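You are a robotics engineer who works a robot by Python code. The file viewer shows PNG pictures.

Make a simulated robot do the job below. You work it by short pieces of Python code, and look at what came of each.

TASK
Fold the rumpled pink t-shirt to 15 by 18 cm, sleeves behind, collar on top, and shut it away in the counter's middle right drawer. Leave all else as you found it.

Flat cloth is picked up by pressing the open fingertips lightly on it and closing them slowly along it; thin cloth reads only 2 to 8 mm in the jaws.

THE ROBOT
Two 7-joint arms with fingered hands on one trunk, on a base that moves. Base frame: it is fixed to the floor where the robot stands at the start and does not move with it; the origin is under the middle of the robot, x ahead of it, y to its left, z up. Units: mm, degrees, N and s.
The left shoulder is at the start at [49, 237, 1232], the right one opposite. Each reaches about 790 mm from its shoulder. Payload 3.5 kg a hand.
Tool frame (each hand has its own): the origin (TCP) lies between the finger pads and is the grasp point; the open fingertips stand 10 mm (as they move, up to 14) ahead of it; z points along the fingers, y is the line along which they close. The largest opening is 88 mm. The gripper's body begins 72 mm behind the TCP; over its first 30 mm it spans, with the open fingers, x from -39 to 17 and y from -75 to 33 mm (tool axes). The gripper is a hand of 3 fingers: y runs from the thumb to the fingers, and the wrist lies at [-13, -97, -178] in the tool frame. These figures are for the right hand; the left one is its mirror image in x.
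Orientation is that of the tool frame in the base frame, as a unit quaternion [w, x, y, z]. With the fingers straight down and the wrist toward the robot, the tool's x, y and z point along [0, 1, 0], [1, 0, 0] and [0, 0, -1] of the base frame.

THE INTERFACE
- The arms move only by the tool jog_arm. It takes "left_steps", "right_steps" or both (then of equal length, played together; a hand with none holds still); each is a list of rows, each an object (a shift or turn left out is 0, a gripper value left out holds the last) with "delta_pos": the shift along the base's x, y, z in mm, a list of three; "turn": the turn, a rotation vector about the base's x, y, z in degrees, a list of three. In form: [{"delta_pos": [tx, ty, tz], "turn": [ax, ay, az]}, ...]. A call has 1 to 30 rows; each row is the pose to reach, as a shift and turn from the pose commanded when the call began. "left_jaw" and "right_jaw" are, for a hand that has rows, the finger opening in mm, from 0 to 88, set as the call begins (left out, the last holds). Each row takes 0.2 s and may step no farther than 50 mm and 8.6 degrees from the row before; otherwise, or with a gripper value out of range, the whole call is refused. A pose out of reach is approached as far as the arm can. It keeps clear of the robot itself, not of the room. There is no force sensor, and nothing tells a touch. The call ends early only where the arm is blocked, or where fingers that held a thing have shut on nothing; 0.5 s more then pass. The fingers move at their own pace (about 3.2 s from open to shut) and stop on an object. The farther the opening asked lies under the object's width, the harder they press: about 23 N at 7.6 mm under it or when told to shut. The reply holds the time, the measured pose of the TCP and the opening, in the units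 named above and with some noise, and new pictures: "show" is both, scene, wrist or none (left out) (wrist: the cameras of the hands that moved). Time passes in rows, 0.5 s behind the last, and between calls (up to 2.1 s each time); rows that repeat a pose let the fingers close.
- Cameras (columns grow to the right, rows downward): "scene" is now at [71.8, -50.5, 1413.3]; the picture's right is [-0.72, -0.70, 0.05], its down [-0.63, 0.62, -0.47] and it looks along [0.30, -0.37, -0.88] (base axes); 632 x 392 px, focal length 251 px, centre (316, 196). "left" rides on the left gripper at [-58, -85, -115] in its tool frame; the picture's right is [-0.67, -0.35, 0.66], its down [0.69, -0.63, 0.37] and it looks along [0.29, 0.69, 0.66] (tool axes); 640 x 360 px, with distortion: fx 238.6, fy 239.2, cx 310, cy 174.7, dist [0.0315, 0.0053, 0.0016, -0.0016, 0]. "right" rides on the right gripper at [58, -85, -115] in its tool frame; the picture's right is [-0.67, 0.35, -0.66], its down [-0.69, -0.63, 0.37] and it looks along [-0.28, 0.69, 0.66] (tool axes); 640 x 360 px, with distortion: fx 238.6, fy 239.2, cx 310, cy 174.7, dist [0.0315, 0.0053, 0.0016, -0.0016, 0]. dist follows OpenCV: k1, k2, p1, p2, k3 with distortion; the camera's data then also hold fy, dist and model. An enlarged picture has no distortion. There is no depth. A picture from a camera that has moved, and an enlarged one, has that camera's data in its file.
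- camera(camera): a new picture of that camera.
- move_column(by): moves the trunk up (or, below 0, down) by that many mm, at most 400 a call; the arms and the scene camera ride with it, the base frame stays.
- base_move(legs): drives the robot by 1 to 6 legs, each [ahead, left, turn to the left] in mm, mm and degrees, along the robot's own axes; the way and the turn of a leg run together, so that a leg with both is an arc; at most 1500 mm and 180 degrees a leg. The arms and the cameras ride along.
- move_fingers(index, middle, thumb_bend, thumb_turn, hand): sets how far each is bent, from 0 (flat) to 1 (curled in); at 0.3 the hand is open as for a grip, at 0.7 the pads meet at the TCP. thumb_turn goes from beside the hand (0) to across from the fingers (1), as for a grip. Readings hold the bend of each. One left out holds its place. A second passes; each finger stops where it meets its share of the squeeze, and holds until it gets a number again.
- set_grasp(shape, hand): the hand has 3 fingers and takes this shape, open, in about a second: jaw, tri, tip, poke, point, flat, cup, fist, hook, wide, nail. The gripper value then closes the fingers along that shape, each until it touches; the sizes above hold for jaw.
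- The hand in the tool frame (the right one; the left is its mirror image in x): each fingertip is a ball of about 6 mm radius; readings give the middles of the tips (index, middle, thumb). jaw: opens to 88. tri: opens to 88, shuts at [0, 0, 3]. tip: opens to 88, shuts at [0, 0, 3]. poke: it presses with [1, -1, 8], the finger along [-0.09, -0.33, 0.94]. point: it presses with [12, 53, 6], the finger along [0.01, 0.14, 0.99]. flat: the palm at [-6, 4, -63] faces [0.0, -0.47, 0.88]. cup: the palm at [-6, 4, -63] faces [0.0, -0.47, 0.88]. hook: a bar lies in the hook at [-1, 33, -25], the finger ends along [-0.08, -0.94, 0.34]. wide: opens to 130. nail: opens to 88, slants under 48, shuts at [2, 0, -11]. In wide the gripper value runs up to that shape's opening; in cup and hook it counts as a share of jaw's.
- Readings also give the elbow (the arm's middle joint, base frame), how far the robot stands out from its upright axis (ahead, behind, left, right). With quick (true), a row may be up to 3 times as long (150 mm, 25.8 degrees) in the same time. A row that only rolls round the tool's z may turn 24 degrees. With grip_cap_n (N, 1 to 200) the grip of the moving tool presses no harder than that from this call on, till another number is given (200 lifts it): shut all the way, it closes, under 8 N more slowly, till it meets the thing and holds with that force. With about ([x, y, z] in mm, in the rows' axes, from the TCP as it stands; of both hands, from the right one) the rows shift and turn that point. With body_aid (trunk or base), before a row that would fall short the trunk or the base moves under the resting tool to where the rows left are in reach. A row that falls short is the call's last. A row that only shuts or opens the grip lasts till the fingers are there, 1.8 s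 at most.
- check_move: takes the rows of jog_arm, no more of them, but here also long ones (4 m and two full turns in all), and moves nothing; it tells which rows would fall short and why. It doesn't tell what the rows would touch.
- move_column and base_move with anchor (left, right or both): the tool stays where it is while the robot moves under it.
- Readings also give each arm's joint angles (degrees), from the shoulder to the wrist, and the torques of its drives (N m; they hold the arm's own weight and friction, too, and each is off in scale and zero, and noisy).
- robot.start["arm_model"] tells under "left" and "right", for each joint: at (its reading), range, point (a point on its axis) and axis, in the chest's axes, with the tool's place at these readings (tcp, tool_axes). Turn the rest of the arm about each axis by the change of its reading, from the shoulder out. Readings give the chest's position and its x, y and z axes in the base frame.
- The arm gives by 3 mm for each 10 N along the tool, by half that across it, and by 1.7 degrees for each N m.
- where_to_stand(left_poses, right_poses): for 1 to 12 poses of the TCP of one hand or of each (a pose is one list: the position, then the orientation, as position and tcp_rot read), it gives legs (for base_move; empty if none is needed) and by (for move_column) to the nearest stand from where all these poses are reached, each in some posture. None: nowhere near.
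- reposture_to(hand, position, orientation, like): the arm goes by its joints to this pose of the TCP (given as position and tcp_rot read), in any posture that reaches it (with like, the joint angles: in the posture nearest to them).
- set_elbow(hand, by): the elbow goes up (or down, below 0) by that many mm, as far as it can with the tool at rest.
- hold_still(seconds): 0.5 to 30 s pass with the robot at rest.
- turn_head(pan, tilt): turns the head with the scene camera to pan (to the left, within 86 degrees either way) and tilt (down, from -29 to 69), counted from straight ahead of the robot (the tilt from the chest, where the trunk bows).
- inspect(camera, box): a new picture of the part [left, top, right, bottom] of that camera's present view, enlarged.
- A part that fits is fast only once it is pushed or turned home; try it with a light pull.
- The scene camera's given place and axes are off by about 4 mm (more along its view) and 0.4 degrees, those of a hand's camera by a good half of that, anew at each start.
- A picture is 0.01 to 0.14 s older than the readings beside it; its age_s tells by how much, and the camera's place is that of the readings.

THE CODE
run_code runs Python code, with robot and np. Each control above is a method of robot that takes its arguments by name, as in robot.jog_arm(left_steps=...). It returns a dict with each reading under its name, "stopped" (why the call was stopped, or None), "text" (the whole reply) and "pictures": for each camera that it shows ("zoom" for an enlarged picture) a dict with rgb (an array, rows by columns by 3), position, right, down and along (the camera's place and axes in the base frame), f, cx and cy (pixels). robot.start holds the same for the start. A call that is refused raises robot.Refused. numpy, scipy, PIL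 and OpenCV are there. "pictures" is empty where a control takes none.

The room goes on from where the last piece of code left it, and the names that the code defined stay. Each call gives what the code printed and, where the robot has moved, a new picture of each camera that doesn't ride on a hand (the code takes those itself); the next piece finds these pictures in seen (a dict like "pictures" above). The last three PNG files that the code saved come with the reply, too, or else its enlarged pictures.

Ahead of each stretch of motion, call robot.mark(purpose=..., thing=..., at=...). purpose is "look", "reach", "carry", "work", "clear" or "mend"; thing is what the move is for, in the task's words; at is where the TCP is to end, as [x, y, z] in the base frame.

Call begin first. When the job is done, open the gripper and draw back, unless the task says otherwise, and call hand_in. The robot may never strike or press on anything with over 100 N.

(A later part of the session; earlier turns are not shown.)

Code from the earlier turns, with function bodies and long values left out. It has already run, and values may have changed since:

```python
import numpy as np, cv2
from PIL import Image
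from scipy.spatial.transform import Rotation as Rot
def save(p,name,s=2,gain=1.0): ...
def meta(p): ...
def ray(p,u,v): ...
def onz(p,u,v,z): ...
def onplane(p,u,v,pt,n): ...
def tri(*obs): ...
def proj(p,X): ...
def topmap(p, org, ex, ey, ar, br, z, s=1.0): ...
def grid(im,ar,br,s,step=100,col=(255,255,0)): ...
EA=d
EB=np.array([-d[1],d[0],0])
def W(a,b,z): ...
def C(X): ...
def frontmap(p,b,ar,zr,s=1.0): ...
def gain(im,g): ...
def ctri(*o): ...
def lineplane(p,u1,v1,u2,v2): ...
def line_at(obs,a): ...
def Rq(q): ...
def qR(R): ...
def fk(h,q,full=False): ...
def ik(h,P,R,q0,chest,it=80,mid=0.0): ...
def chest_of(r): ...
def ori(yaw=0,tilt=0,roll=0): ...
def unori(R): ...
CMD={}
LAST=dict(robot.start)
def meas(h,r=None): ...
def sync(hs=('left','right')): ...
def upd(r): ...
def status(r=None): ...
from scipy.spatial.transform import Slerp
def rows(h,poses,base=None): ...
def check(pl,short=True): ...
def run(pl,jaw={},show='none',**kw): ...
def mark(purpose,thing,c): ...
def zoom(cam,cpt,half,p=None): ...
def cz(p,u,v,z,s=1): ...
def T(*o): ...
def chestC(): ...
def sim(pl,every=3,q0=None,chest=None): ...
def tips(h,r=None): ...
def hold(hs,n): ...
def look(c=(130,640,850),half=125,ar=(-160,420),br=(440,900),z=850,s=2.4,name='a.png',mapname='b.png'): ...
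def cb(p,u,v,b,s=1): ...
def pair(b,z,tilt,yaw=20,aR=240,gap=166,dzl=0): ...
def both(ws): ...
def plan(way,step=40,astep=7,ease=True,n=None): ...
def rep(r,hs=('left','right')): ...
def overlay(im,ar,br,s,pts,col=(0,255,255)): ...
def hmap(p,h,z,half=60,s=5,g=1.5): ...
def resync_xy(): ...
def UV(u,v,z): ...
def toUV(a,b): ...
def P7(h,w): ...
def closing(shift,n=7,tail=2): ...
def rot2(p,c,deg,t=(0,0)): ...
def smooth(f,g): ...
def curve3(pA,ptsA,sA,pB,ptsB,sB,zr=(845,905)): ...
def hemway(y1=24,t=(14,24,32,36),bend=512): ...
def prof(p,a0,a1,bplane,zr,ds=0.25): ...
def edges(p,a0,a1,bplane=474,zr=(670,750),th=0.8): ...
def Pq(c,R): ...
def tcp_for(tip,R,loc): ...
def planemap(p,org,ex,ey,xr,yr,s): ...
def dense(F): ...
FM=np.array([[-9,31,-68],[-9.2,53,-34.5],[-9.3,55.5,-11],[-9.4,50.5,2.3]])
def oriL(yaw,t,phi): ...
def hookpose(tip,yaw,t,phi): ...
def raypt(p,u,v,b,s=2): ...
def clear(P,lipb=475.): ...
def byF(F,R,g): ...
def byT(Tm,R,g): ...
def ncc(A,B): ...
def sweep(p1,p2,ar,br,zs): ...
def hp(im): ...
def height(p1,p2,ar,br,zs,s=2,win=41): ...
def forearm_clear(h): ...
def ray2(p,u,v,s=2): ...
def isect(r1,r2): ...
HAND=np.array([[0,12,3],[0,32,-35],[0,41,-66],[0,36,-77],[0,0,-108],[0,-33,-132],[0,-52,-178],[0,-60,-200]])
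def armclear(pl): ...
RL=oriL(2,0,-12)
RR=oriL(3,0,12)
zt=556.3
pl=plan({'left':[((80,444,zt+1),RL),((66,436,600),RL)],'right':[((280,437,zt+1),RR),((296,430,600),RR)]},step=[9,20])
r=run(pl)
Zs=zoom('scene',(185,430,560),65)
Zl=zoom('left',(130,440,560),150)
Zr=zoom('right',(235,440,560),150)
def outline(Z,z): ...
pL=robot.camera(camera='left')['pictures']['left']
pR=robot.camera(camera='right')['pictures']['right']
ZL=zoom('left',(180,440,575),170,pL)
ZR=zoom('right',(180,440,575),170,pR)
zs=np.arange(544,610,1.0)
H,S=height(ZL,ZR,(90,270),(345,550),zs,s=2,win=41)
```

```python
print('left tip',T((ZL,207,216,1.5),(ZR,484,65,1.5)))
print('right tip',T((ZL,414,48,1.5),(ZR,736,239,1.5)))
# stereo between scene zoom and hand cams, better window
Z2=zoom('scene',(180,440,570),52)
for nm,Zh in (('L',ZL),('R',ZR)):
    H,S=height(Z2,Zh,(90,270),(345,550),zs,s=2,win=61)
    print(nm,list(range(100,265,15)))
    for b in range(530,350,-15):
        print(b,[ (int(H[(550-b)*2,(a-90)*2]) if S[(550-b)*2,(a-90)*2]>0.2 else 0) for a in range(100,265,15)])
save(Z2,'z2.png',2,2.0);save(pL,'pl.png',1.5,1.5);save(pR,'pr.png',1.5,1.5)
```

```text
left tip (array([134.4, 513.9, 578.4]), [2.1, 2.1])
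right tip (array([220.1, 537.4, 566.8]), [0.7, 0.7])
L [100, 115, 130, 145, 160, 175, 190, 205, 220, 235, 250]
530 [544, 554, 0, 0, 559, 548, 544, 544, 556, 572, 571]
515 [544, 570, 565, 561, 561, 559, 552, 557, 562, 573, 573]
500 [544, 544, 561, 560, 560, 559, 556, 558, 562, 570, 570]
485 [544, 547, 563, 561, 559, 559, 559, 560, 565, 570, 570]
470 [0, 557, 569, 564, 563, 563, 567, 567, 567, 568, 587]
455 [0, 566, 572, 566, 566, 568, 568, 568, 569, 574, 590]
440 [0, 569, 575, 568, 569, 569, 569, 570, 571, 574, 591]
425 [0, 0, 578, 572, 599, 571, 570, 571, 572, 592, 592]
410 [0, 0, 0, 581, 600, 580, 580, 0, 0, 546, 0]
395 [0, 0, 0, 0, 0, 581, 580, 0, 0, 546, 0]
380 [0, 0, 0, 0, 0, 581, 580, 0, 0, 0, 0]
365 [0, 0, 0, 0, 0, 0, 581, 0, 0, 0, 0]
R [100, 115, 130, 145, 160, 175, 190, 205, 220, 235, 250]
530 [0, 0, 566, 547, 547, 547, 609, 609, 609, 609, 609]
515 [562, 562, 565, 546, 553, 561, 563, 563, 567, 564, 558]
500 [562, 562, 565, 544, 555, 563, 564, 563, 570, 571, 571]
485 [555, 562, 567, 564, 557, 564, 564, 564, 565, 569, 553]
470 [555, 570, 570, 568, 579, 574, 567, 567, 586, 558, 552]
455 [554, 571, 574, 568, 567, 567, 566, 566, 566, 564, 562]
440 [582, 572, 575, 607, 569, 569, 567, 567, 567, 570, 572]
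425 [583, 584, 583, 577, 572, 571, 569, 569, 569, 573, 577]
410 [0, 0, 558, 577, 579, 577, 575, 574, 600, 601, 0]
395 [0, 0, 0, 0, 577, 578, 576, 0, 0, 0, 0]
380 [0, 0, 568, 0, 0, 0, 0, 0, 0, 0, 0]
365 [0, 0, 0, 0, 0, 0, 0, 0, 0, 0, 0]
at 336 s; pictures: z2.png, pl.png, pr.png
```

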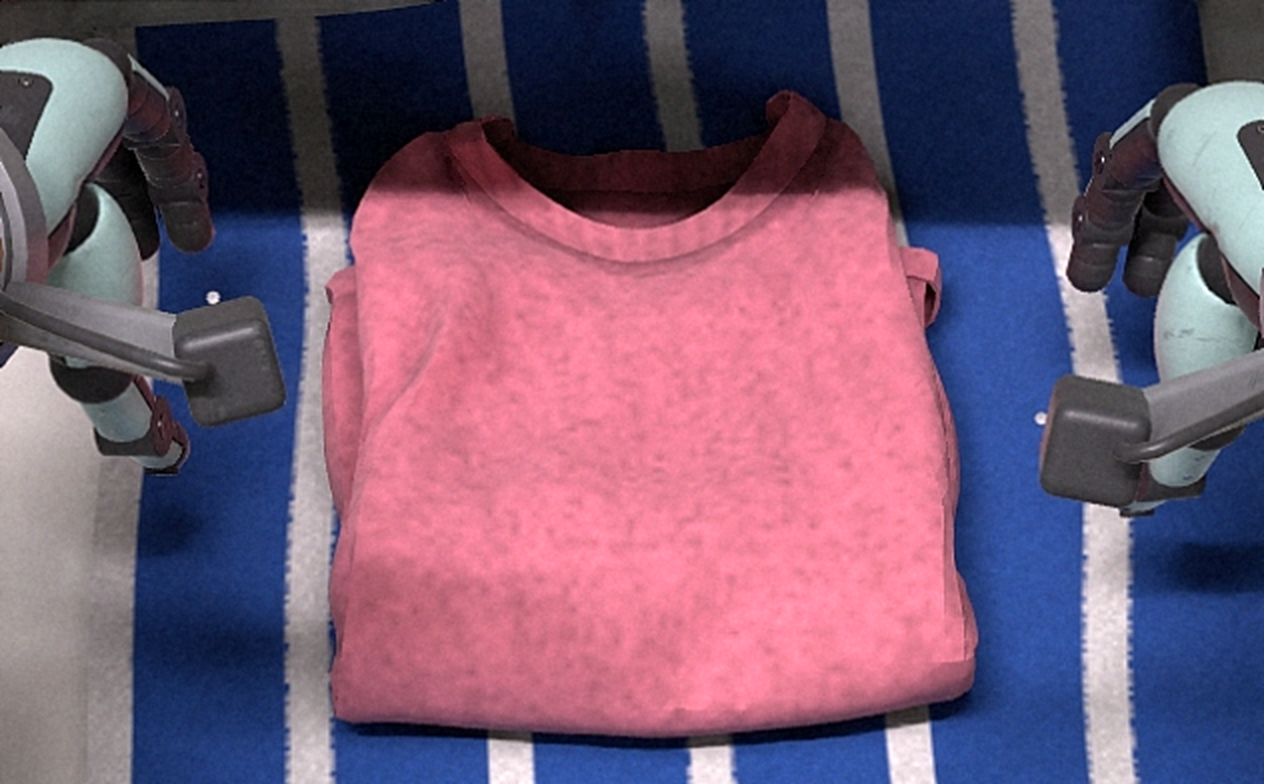

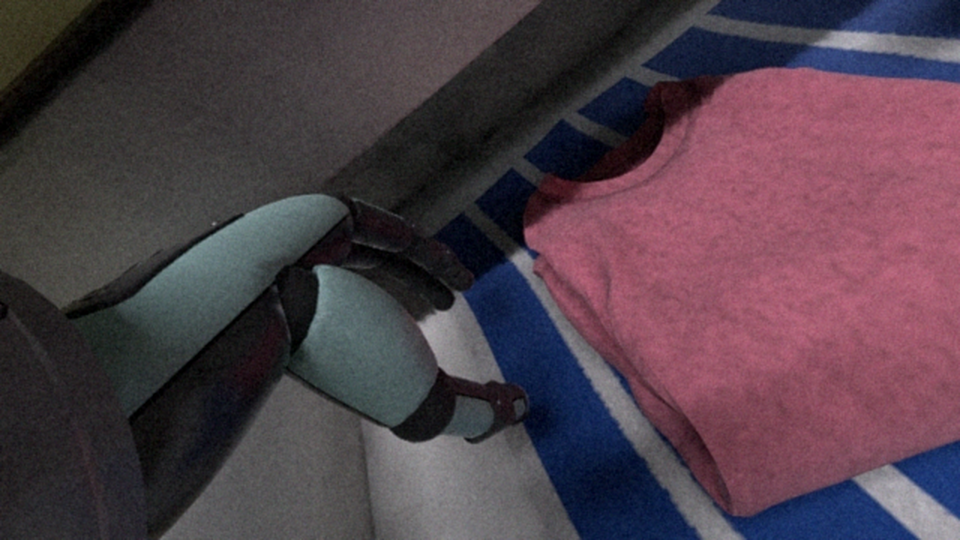

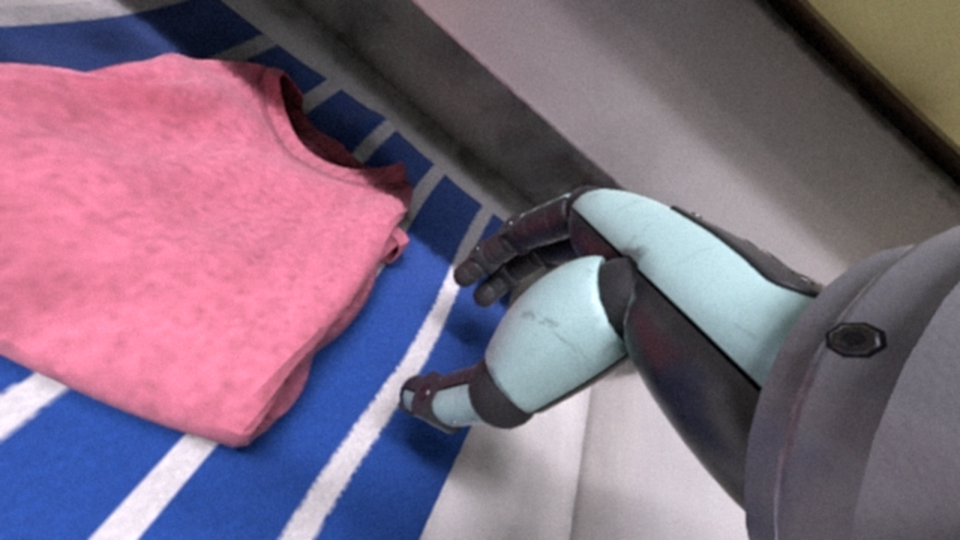

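```python
print(np.array(HAND).round(0).tolist()); print(np.array(FM).round(0).tolist())
print({h:[j['range'] for j in robot.start['arm_model'][h]['joints']] if 'joints' in robot.start['arm_model'][h] else robot.start['arm_model'][h].keys() for h in ('left','right')})
print(LAST['text'][:1500])
wayR=[((312,385,680),oriL(12,12,6)),((335,300,748),ori(32,32)),((350,205,745),ori(46,48)),((350,160,715),ori(46,55)),((345,165,668),ori(40,56))]
wayL=[((50,390,680),oriL(-8,12,-6)),((25,330,760),ori(-25,28)),((0,290,810),ori(-30,36)),((-12,270,840),ori(-32,42)),((-20,260,855),ori(-32,45))]
pl=plan({'left':wayL,'right':wayR},step=35)
print(len(pl['left']));armclear(pl);q=sim(pl,2);print(check(pl))
```

```text
[[0, 12, 3], [0, 32, -35], [0, 41, -66], [0, 36, -77], [0, 0, -108], [0, -33, -132], [0, -52, -178], [0, -60, -200]]
[[-9.0, 31.0, -68.0], [-9.0, 53.0, -34.0], [-9.0, 56.0, -11.0], [-9.0, 50.0, 2.0]]
{'left': dict_keys(['at', 'range', 'point', 'axis', 'slides', 'tcp', 'tool_axes']), 'right': dict_keys(['at', 'range', 'point', 'axis', 'slides', 'tcp', 'tool_axes'])}
time: 335.7
left_position: [369.1, -243.9, 600.7]
left_tcp_rot: [0.055, 0.828, 0.551, -0.087]
left_grip_width: 46.0
left_shape: jaw
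left_bend: [0.49, 0.48, 0.5, 1.0]
left_fingertips: [[-5.5, 28.8, 2.0], [9.0, 30.5, 4.3], [0.1, -30.0, 2.0]]
left_joint angles: [69.1, 41.8, -84.5, 81.3, 37.5, -48.4, 106.6]
left_joint torques: [13.14, 4.47, 3.67, 1.39, -0.21, 0.18, 0.07]
left_elbow: [247.0, 82.0, 922.0]
right_position: [265.8, -449.7, 600.0]
right_tcp_rot: [-0.052, 0.825, 0.556, 0.089]
right_grip_width: 46.0
right_shape: jaw
right_bend: [0.48, 0.48, 0.51, 1.0]
right_fingertips: [[4.8, 30.0, 3.5], [-9.5, 29.8, 3.7], [0.1, -29.5, 2.6]]
right_joint angles: [62.0, 42.3, -75.0, 83.3, 35.8, -48.5, 95.8]
right_joint torques: [13.06, 4.7, 5.07, 1.21, -0.23, 0.1, 0.08]
right_elbow: [-76.0, -577.0, 899.0]
left joints allow a turn about the tool's z of: [90.0, -100.0]
right joints allow a turn about the tool's z of: [110.0, -90.0]
trunk travel left (down, up): [-140.0, 314.0]
robot x, y, heading: [-219.7, -99.7, -24.7]
stands out: [650.0, 260.0, 430.0, 440.0]
chest position: [-173.1, -123.1, 1056.0]
chest axes: [[0.8784, -0.4003, -0.2611], [0.4147, 0.9099, 0.0001], [0.2376, -0.1084, 0.9653]]
head pan, tilt: [0.0, 52.0]
14
left lip,side,rail,apron [142. 136.  31.  27.] e 35.0
right lip,side,rail,apron [140. 137.  36.  29.] e 0.0
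left 0 [ 64. 429. 614.] [  1.   2. -11.] e0 [67, 44, -82, 86, 35, -51, 107] elb [-192.  185.  919.] wr [ 18. 326. 783.]
left 2 [ 52. 395. 672.] [-6. 11. -7.] e0 [62, 53, -77, 107, 25, -63, 109] elb [-237.  158.  930.] wr [  6. 270. 824.]
left 4 [ 40. 364. 717.] [-14.  19.  -4.] e0 [57, 62, -73, 120, 15, -62, 107] elb [-275.  127.  944.] wr [-21. 225. 851.]
left 6 [ 27. 334. 754.] [-23.  27.  -1.] e0 [52, 71, -70, 130, 2, -56, 104] elb [-307.   92.  963.] wr [-53. 187. 869.]
left 8 [ 12. 308. 787.] [-28.  32.  -0.] e0 [44, 79, -65, 137, -9, -50, 107] elb [-331.   55.  986.] wr [-82. 157. 885.]
left 10 [ -5. 282. 821.] [-31.  38.  -0.] e6 [32, 87, -55, 142, -25, -43, 115] elb [-348.   15. 1015.] wr [-112.  131.  900.]
left 12 [-18. 262. 852.] [-32.  44.   0.] e35 [15, 93, -39, 142, -41, -41, 128] elb [-356.  -21. 1040.] wr [-144.  117.  904.]
left 13 [-20. 260. 855.] [-32.  45.  -0.] e35 [9, 92, -33, 142, -43, -40, 129] elb [-358.  -31. 1036.] wr [-147.  113.  904.]
right 0 [298. 424. 614.] [ 4.  3. 11.] e0 [61, 44, -73, 88, 34, -50, 96] elb [566. 170. 899.] wr [353. 323. 782.]
right 2 [310. 391. 672.] [10. 12.  7.] e0 [55, 53, -69, 108, 24, -60, 99] elb [609. 143. 910.] wr [365. 268. 824.]
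right 4 [322. 353. 718.] [19. 21.  4.] e0 [48, 63, -65, 122, 11, -56, 98] elb [650. 105. 926.] wr [397. 216. 847.]
right 6 [333. 308. 747.] [30. 31.  1.] e0 [37, 71, -60, 131, -10, -45, 98] elb [683.  56. 941.] wr [433. 165. 851.]
right 8 [345. 250. 747.] [39. 41.  1.] e0 [11, 71, -44, 132, -54, -25, 114] elb [700. -32. 927.] wr [476. 112. 819.]
right 10 [350. 185. 739.] [46. 50.  0.] e0 [2, 73, -48, 129, -107, -36, 160] elb [706. -68. 938.] wr [502.  56. 777.]
right 12 [347. 162. 684.] [42. 56. -0.] e0 [6, 66, -63, 116, -108, -54, 164] elb [686. -66. 897.] wr [491.  20. 704.]
right 13 [345. 165. 668.] [40. 56. -0.] e0 [8, 63, -66, 113, -105, -58, 164] elb [678. -60. 884.] wr [484.  19. 687.]
14 rows: every row is in reach
True
at 336 s; pictures: scene
```

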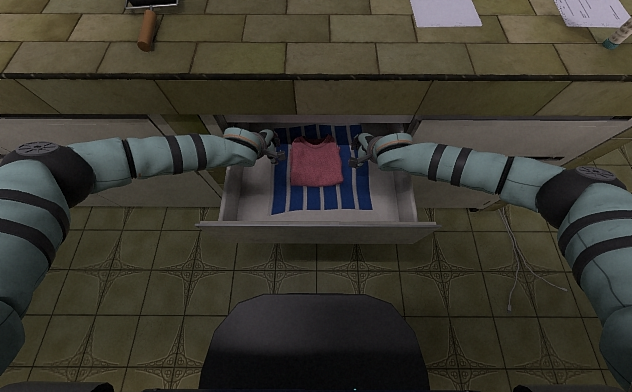

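```python
print(robot.start['arm_model']['right']['range'])
wayL=[((52,395,660),oriL(-6,10,-7)),((30,355,720),oriL(-18,22,-2)),((12,335,750),ori(-24,30)),((2,325,762),ori(-27,34)),((-2,320,768),ori(-28,36))]
for nm,wayR in {
 'A':[((312,390,665),oriL(10,12,6)),((335,310,735),ori(24,32)),((365,210,735),ori(28,48)),((372,165,705),ori(28,52)),((372,168,655),ori(26,50))],
 'B':[((312,390,665),oriL(12,10,6)),((335,310,735),ori(35,30)),((360,210,735),ori(55,42)),((365,155,705),ori(58,44)),((365,160,655),ori(55,42))],
}.items():
    print(nm)
    pl=plan({'right':wayR},step=35)
    armclear(pl);q=sim(pl,2);print(check(pl))
    sv=CMD['right'];CMD['right']=pl['right'][-1]
    pl2=plan({'right':[((350,300,658),ori(22,52)),((335,467,662),ori(12,55))]},step=25)
    sim(pl2,3,q0=q);CMD['right']=sv
```

```text
[[-66.0, 170.0], [-23.0, 147.0], [-147.0, 147.0], [2.0, 144.0], [-164.0, 164.0], [-164.0, 164.0], [-172.0, 172.0]]
A
right lip,side,rail,apron [129. 135.  37.  33.] e 0.0
right 0 [299. 423. 613.] [ 4.  3. 11.] e0 [60, 44, -73, 88, 33, -51, 97] elb [566. 169. 898.] wr [352. 321. 780.]
right 2 [313. 387. 668.] [ 9. 14.  6.] e0 [53, 53, -68, 108, 20, -61, 101] elb [610. 135. 902.] wr [365. 258. 816.]
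right 4 [326. 344. 720.] [18. 25.  3.] e0 [44, 62, -64, 124, 4, -60, 102] elb [653.  91. 915.] wr [396. 196. 839.]
right 6 [341. 289. 735.] [25. 36.  0.] e0 [28, 68, -60, 132, -25, -53, 107] elb [682.  27. 915.] wr [430. 129. 823.]
right 8 [363. 221. 735.] [28. 46.  0.] e0 [7, 70, -54, 133, -64, -49, 128] elb [697. -53. 918.] wr [464.  54. 788.]
right 10 [372. 165. 704.] [28. 52.  0.] e0 [-2, 66, -57, 125, -89, -57, 147] elb [690. -95. 907.] wr [477.  -6. 737.]
right 12 [372. 168. 655.] [26. 50. -0.] e0 [0, 60, -60, 116, -90, -58, 149] elb [673. -95. 878.] wr [470.  -5. 695.]
13 rows: every row is in reach
True
right 0 [370. 178. 655.] [26. 50. -0.] e0 [1, 60, -60, 116, -89, -57, 148] elb [671. -90. 875.] wr [468.   4. 695.]
right 3 [357. 247. 657.] [24. 51. -0.] e0 [9, 54, -56, 111, -83, -51, 143] elb [653. -59. 849.] wr [449.  69. 693.]
right 6 [348. 317. 658.] [21. 52. -0.] e0 [15, 48, -51, 104, -79, -45, 139] elb [627. -26. 826.] wr [431. 135. 690.]
right 9 [341. 387. 660.] [17. 54. -0.] e0 [22, 40, -47, 94, -77, -41, 136] elb [592.   8. 805.] wr [411. 199. 688.]
right 12 [336. 457. 662.] [13. 55. -0.] e0 [30, 32, -43, 81, -78, -39, 137] elb [551.  51. 795.] wr [392. 264. 685.]
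right 13 [335. 467. 662.] [12. 55. -0.] e0 [32, 31, -43, 79, -79, -39, 137] elb [544.  57. 794.] wr [389. 273. 685.]
B
right lip,side,rail,apron [132. 136.  38.  33.] e 0.0
right 0 [299. 423. 614.] [ 4.  3. 11.] e0 [60, 45, -73, 88, 33, -50, 96] elb [567. 170. 899.] wr [353. 322. 782.]
right 2 [313. 386. 670.] [12. 12.  6.] e0 [55, 54, -69, 108, 23, -58, 98] elb [613. 140. 912.] wr [371. 264. 821.]
right 4 [324. 350. 714.] [23. 22.  4.] e0 [48, 64, -66, 121, 8, -50, 95] elb [655. 102. 932.] wr [408. 217. 843.]
right 6 [335. 308. 735.] [35. 30.  0.] e0 [36, 71, -60, 128, -14, -36, 95] elb [685.  52. 942.] wr [446. 174. 840.]
right 8 [352. 249. 735.] [47. 38.  1.] e0 [6, 68, -34, 127, -55, -4, 103] elb [696. -49. 916.] wr [498. 134. 817.]
right 10 [363. 180. 727.] [56. 43.  0.] e0 [-17, 49, -10, 126, -63, 31, 77] elb [ 648. -166.  870.] wr [530.  84. 791.]
right 12 [365. 157. 672.] [56. 43.  0.] e0 [-19, 42, -12, 117, -62, 39, 63] elb [ 618. -189.  851.] wr [531.  60. 738.]
right 13 [365. 160. 655.] [55. 42. -0.] e0 [-18, 40, -13, 114, -62, 39, 61] elb [ 612. -187.  843.] wr [529.  61. 722.]
14 rows: every row is in reach
True
right 0 [364. 170. 655.] [53. 43. -0.] e0 [-17, 39, -13, 114, -62, 37, 61] elb [ 605. -186.  837.] wr [524.  63. 720.]
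right 3 [356. 241. 657.] [37. 48. -1.] e0 [-13, 25, -12, 110, -60, 24, 61] elb [ 546. -176.  794.] wr [481.  89. 705.]
right 6 [349. 313. 658.] [21. 52. -0.] e0 [-5, 10, -8, 103, -58, 17, 55] elb [ 471. -145.  759.] wr [433. 132. 691.]
right 9 [342. 385. 660.] [17. 54. -0.] e0 [6, 5, -5, 94, -56, 13, 52] elb [447. -82. 746.] wr [412. 197. 688.]
right 12 [336. 457. 662.] [13. 55. -0.] e0 [19, -2, 3, 80, -54, 15, 44] elb [409. -17. 747.] wr [392. 263. 685.]
right 13 [335. 467. 662.] [12. 55. -0.] e0 [21, -2, 4, 78, -53, 15, 41] elb [404.  -7. 749.] wr [389. 273. 685.]
at 336 s; pictures: scene
```

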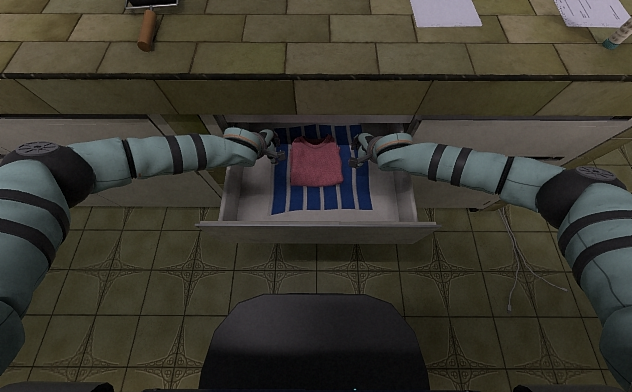

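```python
wayR=[((312,390,665),oriL(10,12,6)),((335,310,742),ori(24,32)),((365,210,746),ori(28,48)),((372,163,710),ori(28,52)),((372,166,658),ori(26,51))]
pl=plan({'left':wayL,'right':wayR},step=33)
print(len(pl['left']));armclear(pl);print(check(pl))
mark('reach',"front of the counter's middle right drawer",(372,166,658))
r=run(pl,{'right':0})
print(meas('right',r)[0].round(1),meas('left',r)[0].round(1),r['right_grip_width'],tips('right'))
Zs=zoom('scene',(185,400,560),95);save(Zs,'z.png',1.5,1.8)
pR=robot.camera(camera='right')['pictures']['right'];save(pR,'pr.png',1.5,1.3)
Zf=zoom('scene',(330,190,680),70);save(Zf,'zf.png',1.5,1.8)
```

```text
14
left lip,side,rail,apron [134. 134.  32.  31.] e 0.0
right lip,side,rail,apron [129. 135.  36.  33.] e 0.0
14 rows: every row is in reach
True
[371.3 166.2 658.2] [ -1.4 321.5 768.4] 0.0 [[364.7 166.3 655.9]
 [378.1 172.5 655.8]
 [373.9 164.6 651.8]]
at 339 s; pictures: scene, z.png, pr.png, zf.png
```

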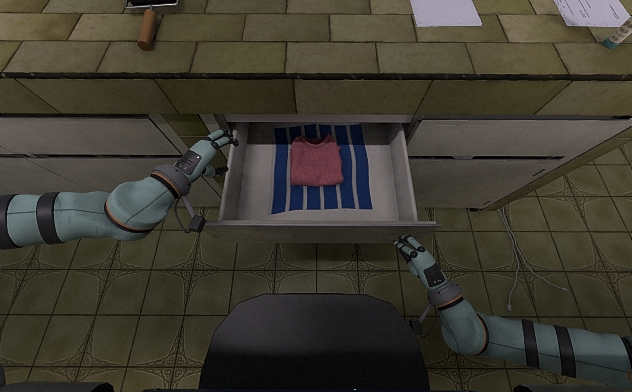

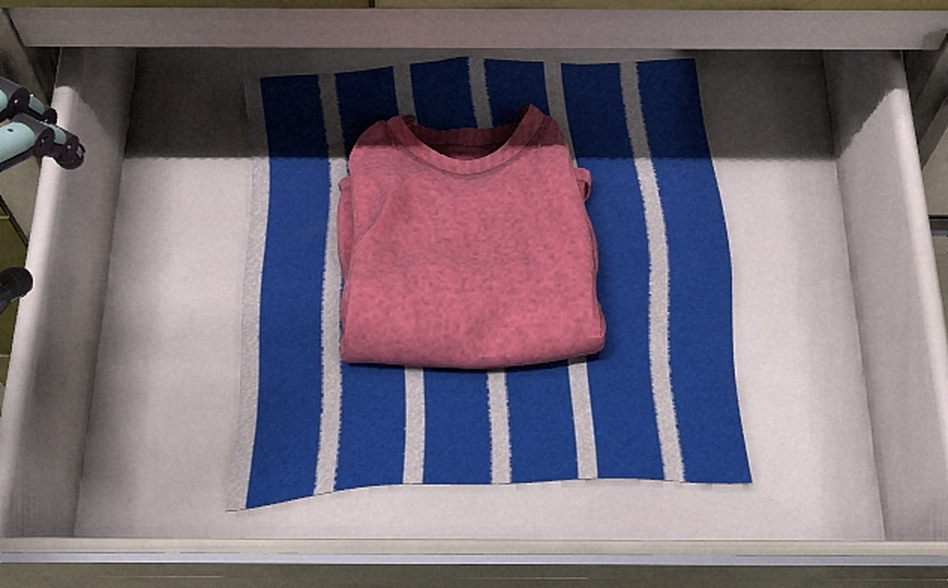

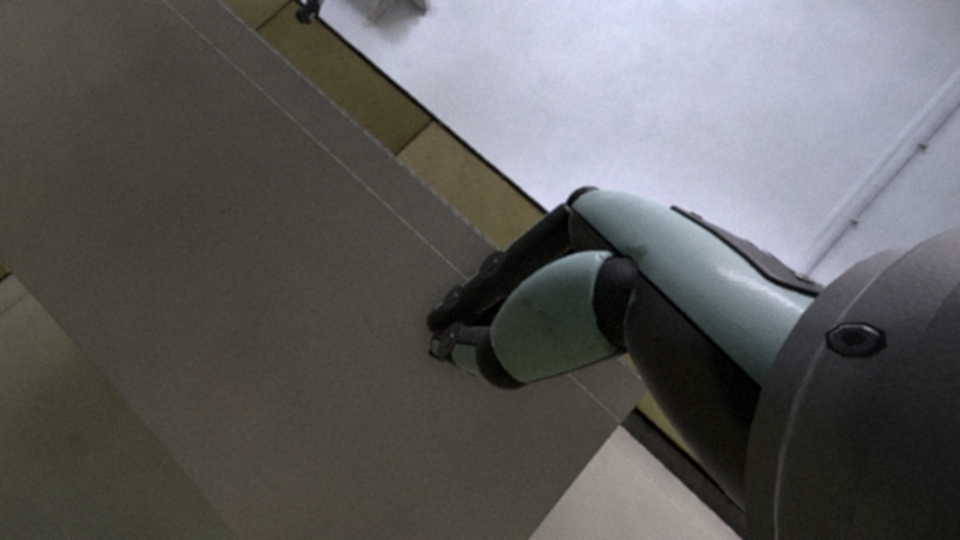

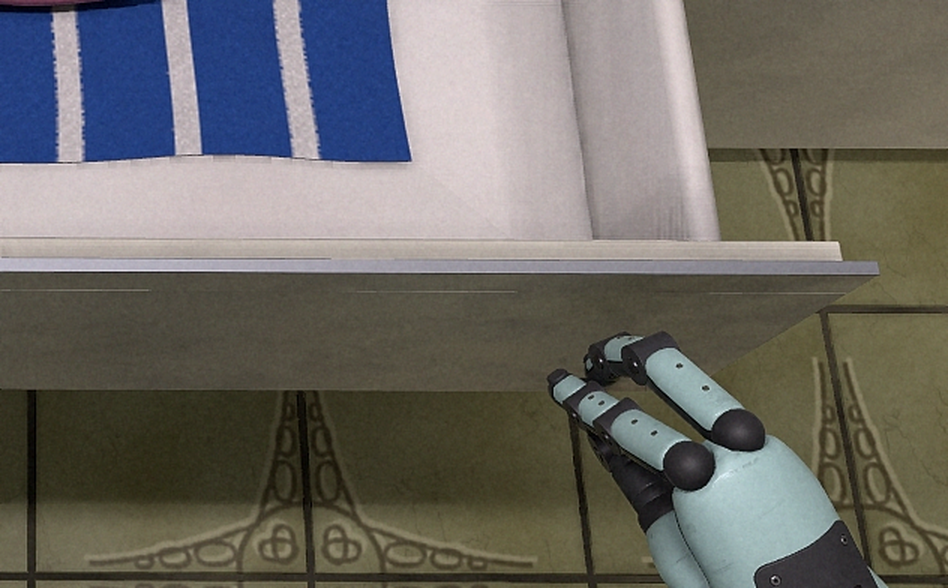

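```python
b0=166;b1=463
bs=[172,179,188,200,216,236,258,280,302,324,346,368,388,406,421,433,443,450,455,459,461.5,463]
Rs=Slerp([0,1],Rot.concatenate([ori(26,51),ori(12,56)]))
pl={'right':[(np.array([372-22*u,b,658+2*u]),Rs(u)) for b in bs for u in [(b-b0)/(b1-b0)]]}
armclear(pl);print(check(pl))
mark('work',"shut the counter's middle right drawer",(350,463,660))
r=run(pl)
print(meas('right',r)[0].round(1),r['right_grip_width'],tips('right'),r['right_joint torques'])
Zs=zoom('scene',(185,474,660),150);save(Zs,'z.png',2,2.0)
pR=robot.camera(camera='right')['pictures']['right'];save(pR,'pr.png',1.5,1.3)
Zf=zoom('scene',(440,474,670),55);save(Zf,'zf.png',1.5,2.2)
```

```text
right lip,side,rail,apron [ 0. 18. 27. 27.] e 0.0
22 rows: every row is in reach
True
[350.2 461.2 660. ] 0.0 [[345.3 462.3 658. ]
 [358.7 462.9 658.3]
 [351.  458.6 652.8]] [11.64, 4.15, 5.18, 2.06, -0.35, -0.26, 0.13]
at 344 s; pictures: scene, z.png, pr.png, zf.png
```

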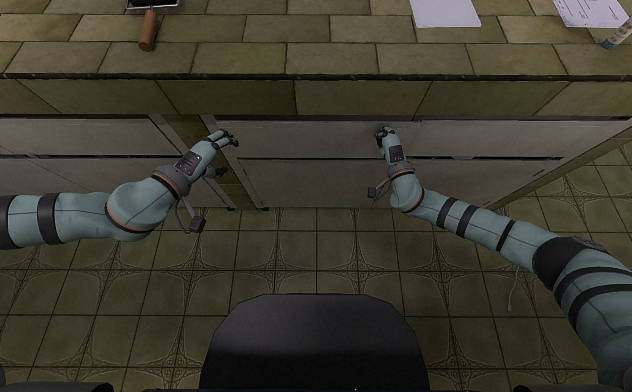

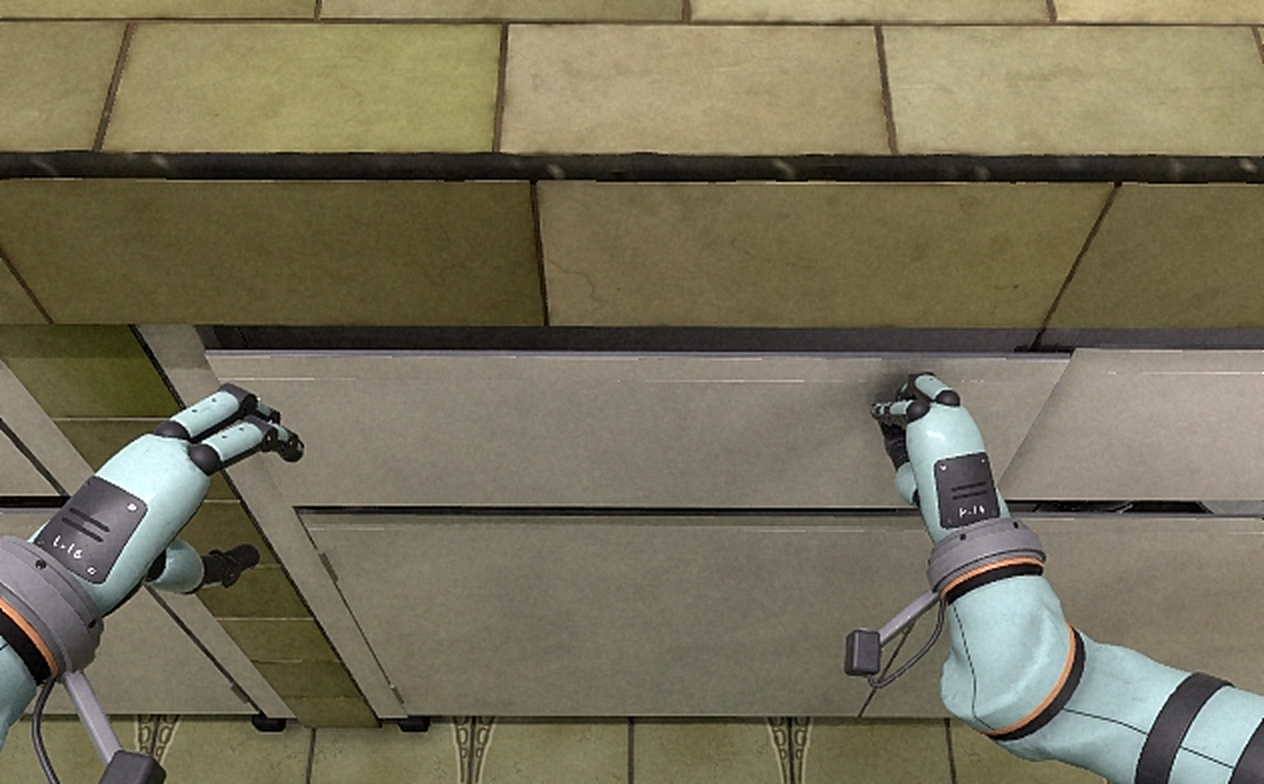

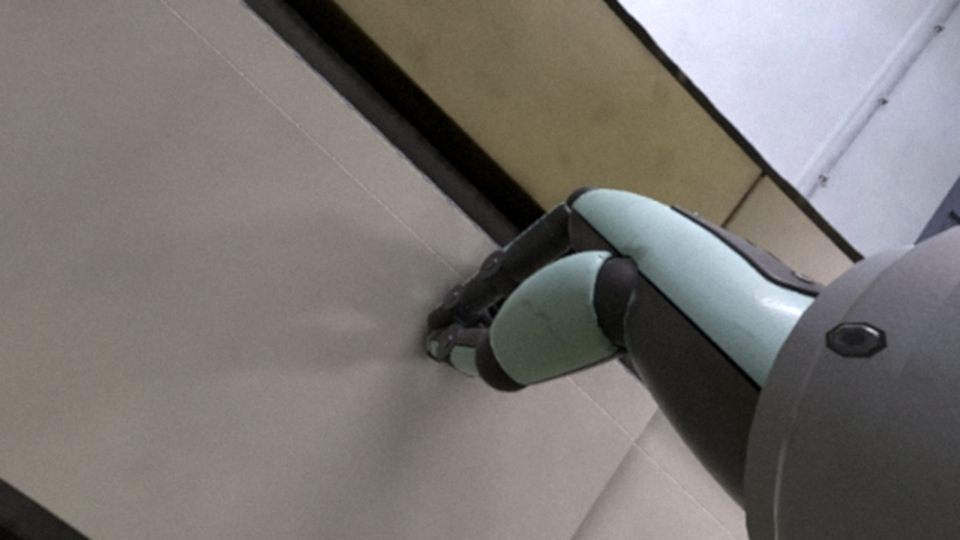

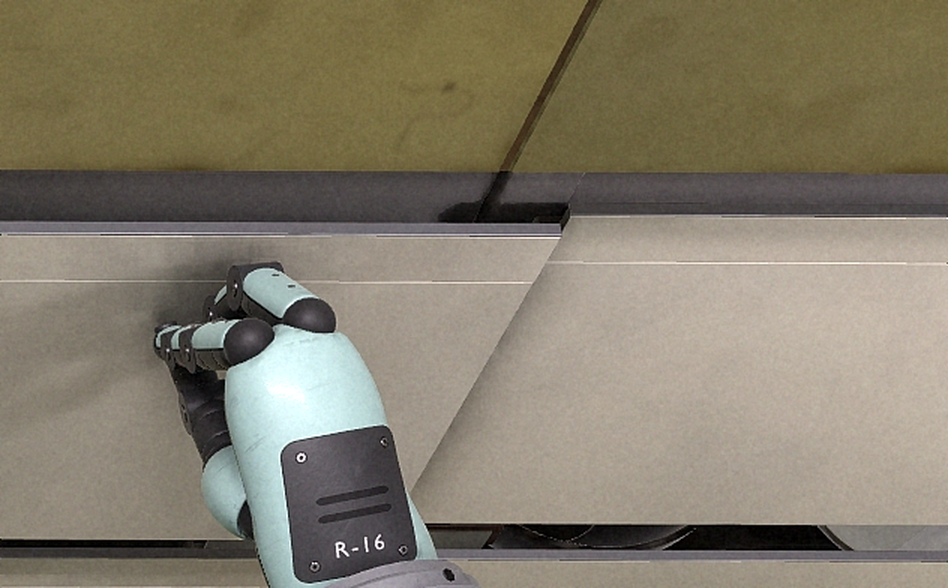

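```python
print('now drawer',edges(Zf,400,440),'neigh',edges(Zf,475,520))
print('now Zs',edges(Zs,100,200),edges(Zs,480,560))
for k,v in list(globals().items()):
    if isinstance(v,dict) and 'rgb' in v and 'position' in v:
        try:
            uv=proj(v,np.array([W(430,474,700),W(490,474,700)]));H_,W_=v['rgb'].shape[:2]
            ok=((uv[:,0]>0)&(uv[:,0]<W_)&(uv[:,1]>0)&(uv[:,1]<H_)).all()
            if ok: print(k,C(v['position']).round(0),round(v['f']),edges(v,400,440),'|',edges(v,475,520))
        except Exception as e: print(k,e)
```

```text
[ 184.  -55. 1419.] 722 [(np.float64(723.0), np.float64(-5.6)), (np.float64(721.0), np.float64(1.3)), (np.float64(713.0), np.float64(5.0)), (np.float64(710.2), np.float64(-1.1)), (np.float64(706.2), np.float64(16.5)), (np.float64(704.0), np.float64(-2.2)), (np.float64(700.8), np.float64(1.7)), (np.float64(698.0), np.float64(3.2)), (np.float64(694.0), np.float64(0.9)), (np.float64(687.5), np.float64(-0.9)), (np.float64(685.5), np.float64(9.3)), (np.float64(683.2), np.float64(-7.6))] | [(np.float64(723.8), np.float64(-5.4)), (np.float64(721.2), np.float64(1.1)), (np.float64(713.0), np.float64(2.3)), (np.float64(709.8), np.float64(-2.0)), (np.float64(706.5), np.float64(12.6)), (np.float64(703.2), np.float64(-2.1)), (np.float64(697.2), np.float64(1.0)), (np.float64(694.5), np.float64(1.2))]
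L1 [ 228.  441. 1000.] 239 [(np.float64(681.0), np.float64(1.8)), (np.float64(678.5), np.float64(2.1))] | [(np.float64(747.5), np.float64(1.3)), (np.float64(744.5), np.float64(1.3)), (np.float64(742.2), np.float64(1.2)), (np.float64(740.8), np.float64(1.2)), (np.float64(738.5), np.float64(1.2)), (np.float64(735.2), np.float64(1.2)), (np.float64(733.8), np.float64(1.2)), (np.float64(729.8), np.float64(1.2)), (np.float64(727.5), np.float64(1.3)), (np.float64(725.8), np.float64(1.3)), (np.float64(723.2), np.float64(1.2)), (np.float64(684.8), np.float64(2.8)), (np.float64(683.0), np.float64(2.6))]
L7 [  10.  507. 1010.] 239 [(np.float64(726.2), np.float64(1.1)), (np.float64(723.8), np.float64(0.9)), (np.float64(719.8), np.float64(0.9))] | [(np.float64(739.2), np.float64(0.9)), (np.float64(687.0), np.float64(0.8)), (np.float64(683.5), np.float64(1.0)), (np.float64(679.8), np.float64(0.8)), (np.float64(675.8), np.float64(1.0))]
L8 [ -39.  488. 1034.] 239 [(np.float64(706.2), np.float64(0.9)), (np.float64(704.5), np.float64(1.0)), (np.float64(702.2), np.float64(1.1)), (np.float64(698.5), np.float64(1.5)), (np.float64(696.8), np.float64(1.6)), (np.float64(694.2), np.float64(1.6)), (np.float64(692.0), np.float64(1.5)), (np.float64(689.8), np.float64(1.7))] | []
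L11 [ 177.  490. 1020.] 239 [] | []
Lf [ -40.  498. 1341.] 239 [] | []
Z8 [ 132.  256. 1420.] 635 [(np.float64(712.5), np.float64(1.9)), (np.float64(709.2), np.float64(8.0)), (np.float64(705.0), np.float64(-1.5)), (np.float64(690.0), np.float64(1.7)), (np.float64(687.0), np.float64(-1.1))] | [(np.float64(714.5), np.float64(-1.9)), (np.float64(710.2), np.float64(12.6)), (np.float64(705.2), np.float64(-1.0))]
L12 [ 289.  487. 1010.] 239 [(np.float64(748.5), np.float64(1.0)), (np.float64(746.2), np.float64(0.9)), (np.float64(743.8), np.float64(1.0)), (np.float64(741.5), np.float64(0.9)), (np.float64(740.0), np.float64(1.0)), (np.float64(738.5), np.float64(1.0)), (np.float64(736.5), np.float64(0.9)), (np.float64(734.0), np.float64(0.8))] | [(np.float64(748.8), np.float64(1.0)), (np.float64(746.5), np.float64(1.2)), (np.float64(744.2), np.float64(1.2)), (np.float64(742.5), np.float64(1.1)), (np.float64(740.8), np.float64(1.0)), (np.float64(738.5), np.float64(1.1)), (np.float64(734.5), np.float64(1.2)), (np.float64(731.5), np.float64(1.0)), (np.float64(728.0), np.float64(0.9)), (np.float64(724.8), np.float64(1.1)), (np.float64(722.5), np.float64(1.0)), (np.float64(719.2), np.float64(0.9)), (np.float64(717.8), np.float64(0.9))]
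L16 [ 63. 568. 948.] 239 [(np.float64(736.5), np.float64(1.7)), (np.float64(727.2), np.float64(2.0)), (np.float64(684.5), np.float64(-2.1)), (np.float64(678.0), np.float64(-1.8)), (np.float64(672.5), np.float64(-0.9))] | [(np.float64(746.2), np.float64(1.4)), (np.float64(732.2), np.float64(-1.3)), (np.float64(696.5), np.float64(1.4)), (np.float64(691.8), np.float64(1.3)), (np.float64(689.5), np.float64(1.4)), (np.float64(687.8), np.float64(1.5))]
pR [324. 309. 654.] 239 [(np.float64(747.0), np.float64(11.6)), (np.float64(744.0), np.float64(-0.9)), (np.float64(741.2), np.float64(-0.9)), (np.float64(733.5), np.float64(-1.3)), (np.float64(731.2), np.float64(-1.2)), (np.float64(719.8), np.float64(-1.1)), (np.float64(716.8), np.float64(1.3)), (np.float64(715.0), np.float64(2.5)), (np.float64(710.5), np.float64(5.0)), (np.float64(708.0), np.float64(-1.4)), (np.float64(705.8), np.float64(15.3)), (np.float64(701.0), np.float64(1.5)), (np.float64(698.8), np.float64(1.4)), (np.float64(696.8), np.float64(1.2)), (np.float64(692.8), np.float64(1.0)), (np.float64(691.2), np.float64(1.2)), (np.float64(689.8), np.float64(1.3)), (np.float64(688.0), np.float64(1.5)), (np.float64(686.2), np.float64(1.4)), (np.float64(682.5), np.float64(7.9)), (np.float64(678.8), np.float64(1.3)), (np.float64(674.5), np.float64(1.2)), (np.float64(672.2), np.float64(0.9))] | [(np.float64(746.5), np.float64(5.0)), (np.float64(707.5), np.float64(0.8)), (np.float64(695.5), np.float64(16.1)), (np.float64(691.5), np.float64(2.1)), (np.float64(688.0), np.float64(1.3)), (np.float64(682.8), np.float64(-1.9)), (np.float64(681.2), np.float64(7.2)), (np.float64(674.0), np.float64(-4.3)), (np.float64(671.8), np.float64(-4.3))]
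pr [259. -25. 931.] 239 [] | []
Zdr0 [ 183.   64. 1182.] 467 [(np.float64(728.0), np.float64(-1.9)), (np.float64(726.2), np.float64(9.8)), (np.float64(709.2), np.float64(-3.1)), (np.float64(697.8), np.float64(2.3)), (np.float64(694.0), np.float64(-10.8)), (np.float64(692.2), np.float64(1.6)), (np.float64(677.5), np.float64(0.8)), (np.float64(672.8), np.float64(1.3))] | [(np.float64(726.2), np.float64(-2.3)), (np.float64(713.5), np.float64(-1.6)), (np.float64(711.8), np.float64(1.9)), (np.float64(709.8), np.float64(-2.9)), (np.float64(708.0), np.float64(16.8)), (np.float64(705.8), np.float64(8.8)), (np.float64(704.2), np.float64(-2.0)), (np.float64(697.0), np.float64(1.3)), (np.float64(691.2), np.float64(0.9)), (np.float64(685.5), np.float64(1.0))]
Zw [ 183.   40. 1228.] 662 [(np.float64(726.8), np.float64(-2.9)), (np.float64(725.2), np.float64(18.3)), (np.float64(722.8), np.float64(-1.7)), (np.float64(721.2), np.float64(1.0)), (np.float64(719.8), np.float64(-1.2)), (np.float64(714.2), np.float64(-0.9)), (np.float64(712.8), np.float64(-3.1)), (np.float64(704.8), np.float64(-0.8)), (np.float64(697.8), np.float64(3.1)), (np.float64(696.2), np.float64(-18.7)), (np.float64(693.2), np.float64(2.0)), (np.float64(688.8), np.float64(1.3)), (np.float64(676.0), np.float64(1.0))] | [(np.float64(708.8), np.float64(-0.8)), (np.float64(707.0), np.float64(7.3)), (np.float64(701.8), np.float64(1.0)), (np.float64(700.0), np.float64(1.1)), (np.float64(698.5), np.float64(1.4)), (np.float64(696.8), np.float64(1.3)), (np.float64(695.0), np.float64(1.5)), (np.float64(693.2), np.float64(1.4)), (np.float64(691.5), np.float64(1.1)), (np.float64(689.8), np.float64(1.3)), (np.float64(688.2), np.float64(0.8)), (np.float64(686.2), np.float64(3.8)), (np.float64(684.2), np.float64(-1.8)), (np.float64(681.0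), np.float64(1.1)), (np.float64(679.2), np.float64(1.1)), (np.float64(677.8), np.float64(1.2)), (np.float64(676.0), np.float64(0.9)), (np.float64(674.2), np.float64(1.0))]
Zf [ 183.   38. 1228.] 1444 [(np.float64(727.0), np.float64(-1.1)), (np.float64(725.0), np.float64(-8.5)), (np.float64(721.2), np.float64(1.9)), (np.float64(714.5), np.float64(-0.9)), (np.float64(711.8), np.float64(-6.0)), (np.float64(709.5), np.float64(-1.7)), (np.float64(706.2), np.float64(-1.1)), (np.float64(702.5), np.float64(38.6)), (np.float64(697.5), np.float64(39.8)), (np.float64(696.0), np.float64(39.6)), (np.float64(674.8), np.float64(28.3))] | [(np.float64(730.5), np.float64(-0.9)), (np.float64(727.2), np.float64(-1.3)), (np.float64(725.2), np.float64(-6.3)), (np.float64(720.8), np.float64(1.1)), (np.float64(717.0), np.float64(-1.0)), (np.float64(714.8), np.float64(-1.6)), (np.float64(712.2), np.float64(-5.0)), (np.float64(707.0), np.float64(39.2)), (np.float64(705.0), np.float64(-6.0)), (np.float64(697.8), np.float64(1.4)), (np.float64(695.8), np.float64(1.4)), (np.float64(692.0), np.float64(1.2)), (np.float64(686.0), np.float64(-2.4)), (np.float64(684.0), np.float64(-27.6))]
at 344 s; pictures: none, as the robot has not moved
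```

```python
R_=CMD['right'][1]
pl={'right':[(np.array([350,b,660.]),R_) for b in (466,469,471.5,473.5)]}
mark('work',"shut the counter's middle right drawer",(350,473.5,660))
r=run(pl)
print(meas('right',r)[0].round(1),r['right_grip_width'],tips('right'),r['right_joint torques'])
Zf=zoom('scene',(440,474,670),55);save(Zf,'zf.png',1.5,2.2)
f_=lambda E:[(float(a),float(b)) for a,b in E if abs(b)>8]
print('drawer',f_(edges(Zf,415,445)),'neigh',f_(edges(Zf,465,500)))
```

```text
[350.  469.9 660.8] 0.0 [[345.1 471.  658.8]
 [359.3 471.1 657.9]
 [350.8 467.3 653.6]] [14.05, 4.89, 6.87, 0.91, -0.22, -0.62, 0.08]
drawer [(725.0, -14.5), (706.8, 36.3), (683.8, -29.1)] neigh [(707.2, 16.4), (705.8, 62.0), (685.0, 32.3)]
at 345 s; pictures: scene, zf.png
```

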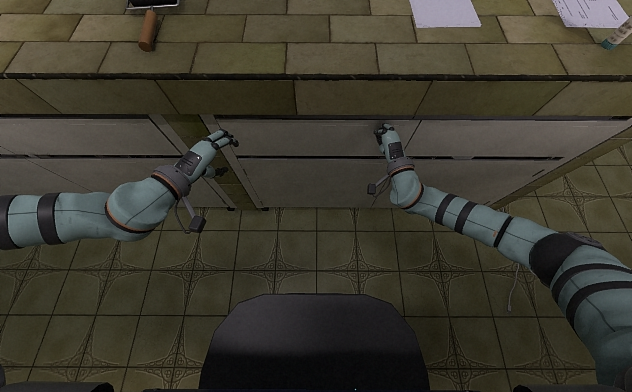

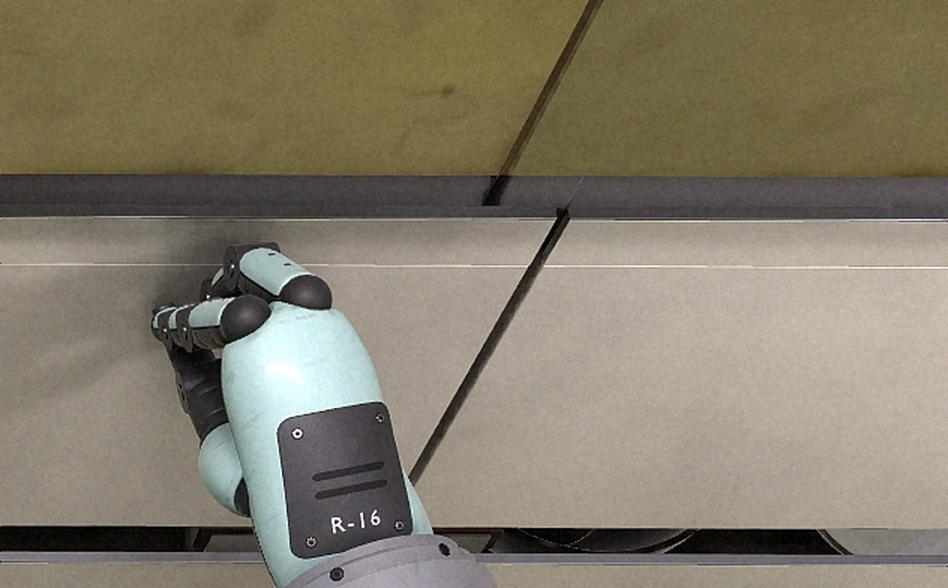

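```python
pl=plan({'right':[((356,425,665),ori(14,55)),((385,300,715),ori(24,50))]},step=[20,35])
print(check(pl))
mark('clear',"counter's middle right drawer",(385,300,715))
r=run(pl,{'right':70})
print(meas('right',r)[0].round(1),r['right_grip_width'],r['left_grip_width'])
Zf=zoom('scene',(440,474,670),55)
print('drawer',f_(edges(Zf,400,445)),'neigh',f_(edges(Zf,465,500)))
save(Zf,'zf.png',1.5,2.2)
p=robot.camera(camera='scene')['pictures']['scene'];save(p,'s.png',2,1.6)
```

```text
8 rows: every row is in reach
True
[384.4 299.9 715.6] 69.2 46.0
drawer [(725.0, -9.6), (707.2, 11.2), (705.8, 54.3), (685.0, 28.1)] neigh [(725.2, -8.4), (707.0, 53.5), (705.5, 8.1), (684.0, -30.0)]
at 347 s; pictures: scene, zf.png, s.png
```

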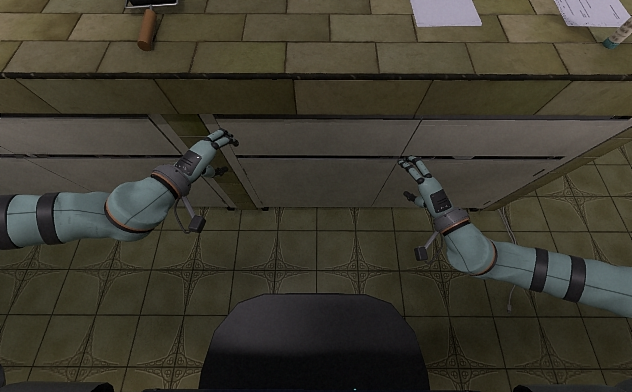

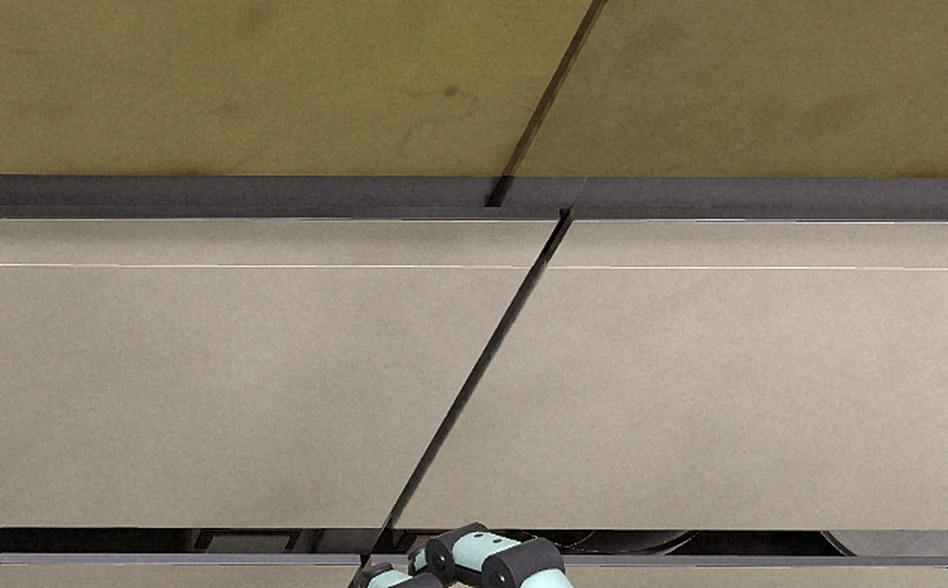

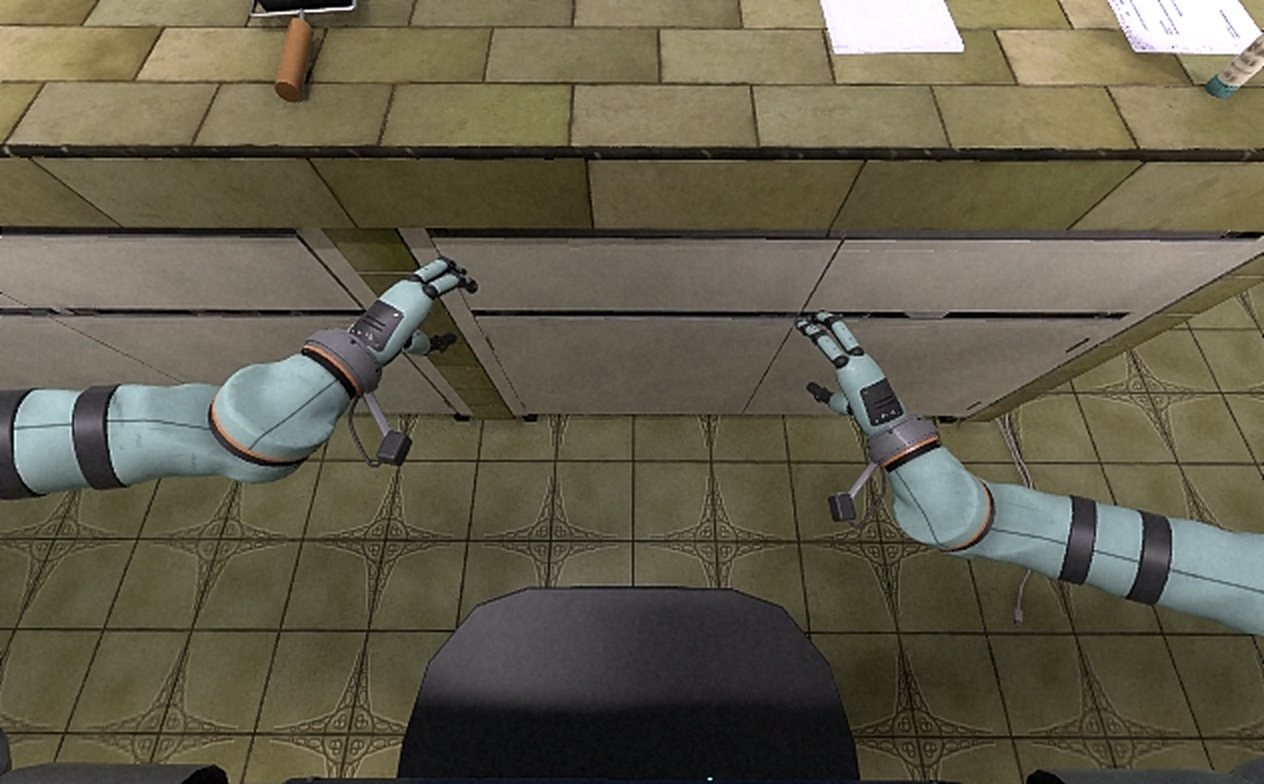

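Request:
hand_in()

```text
Handed in.
```

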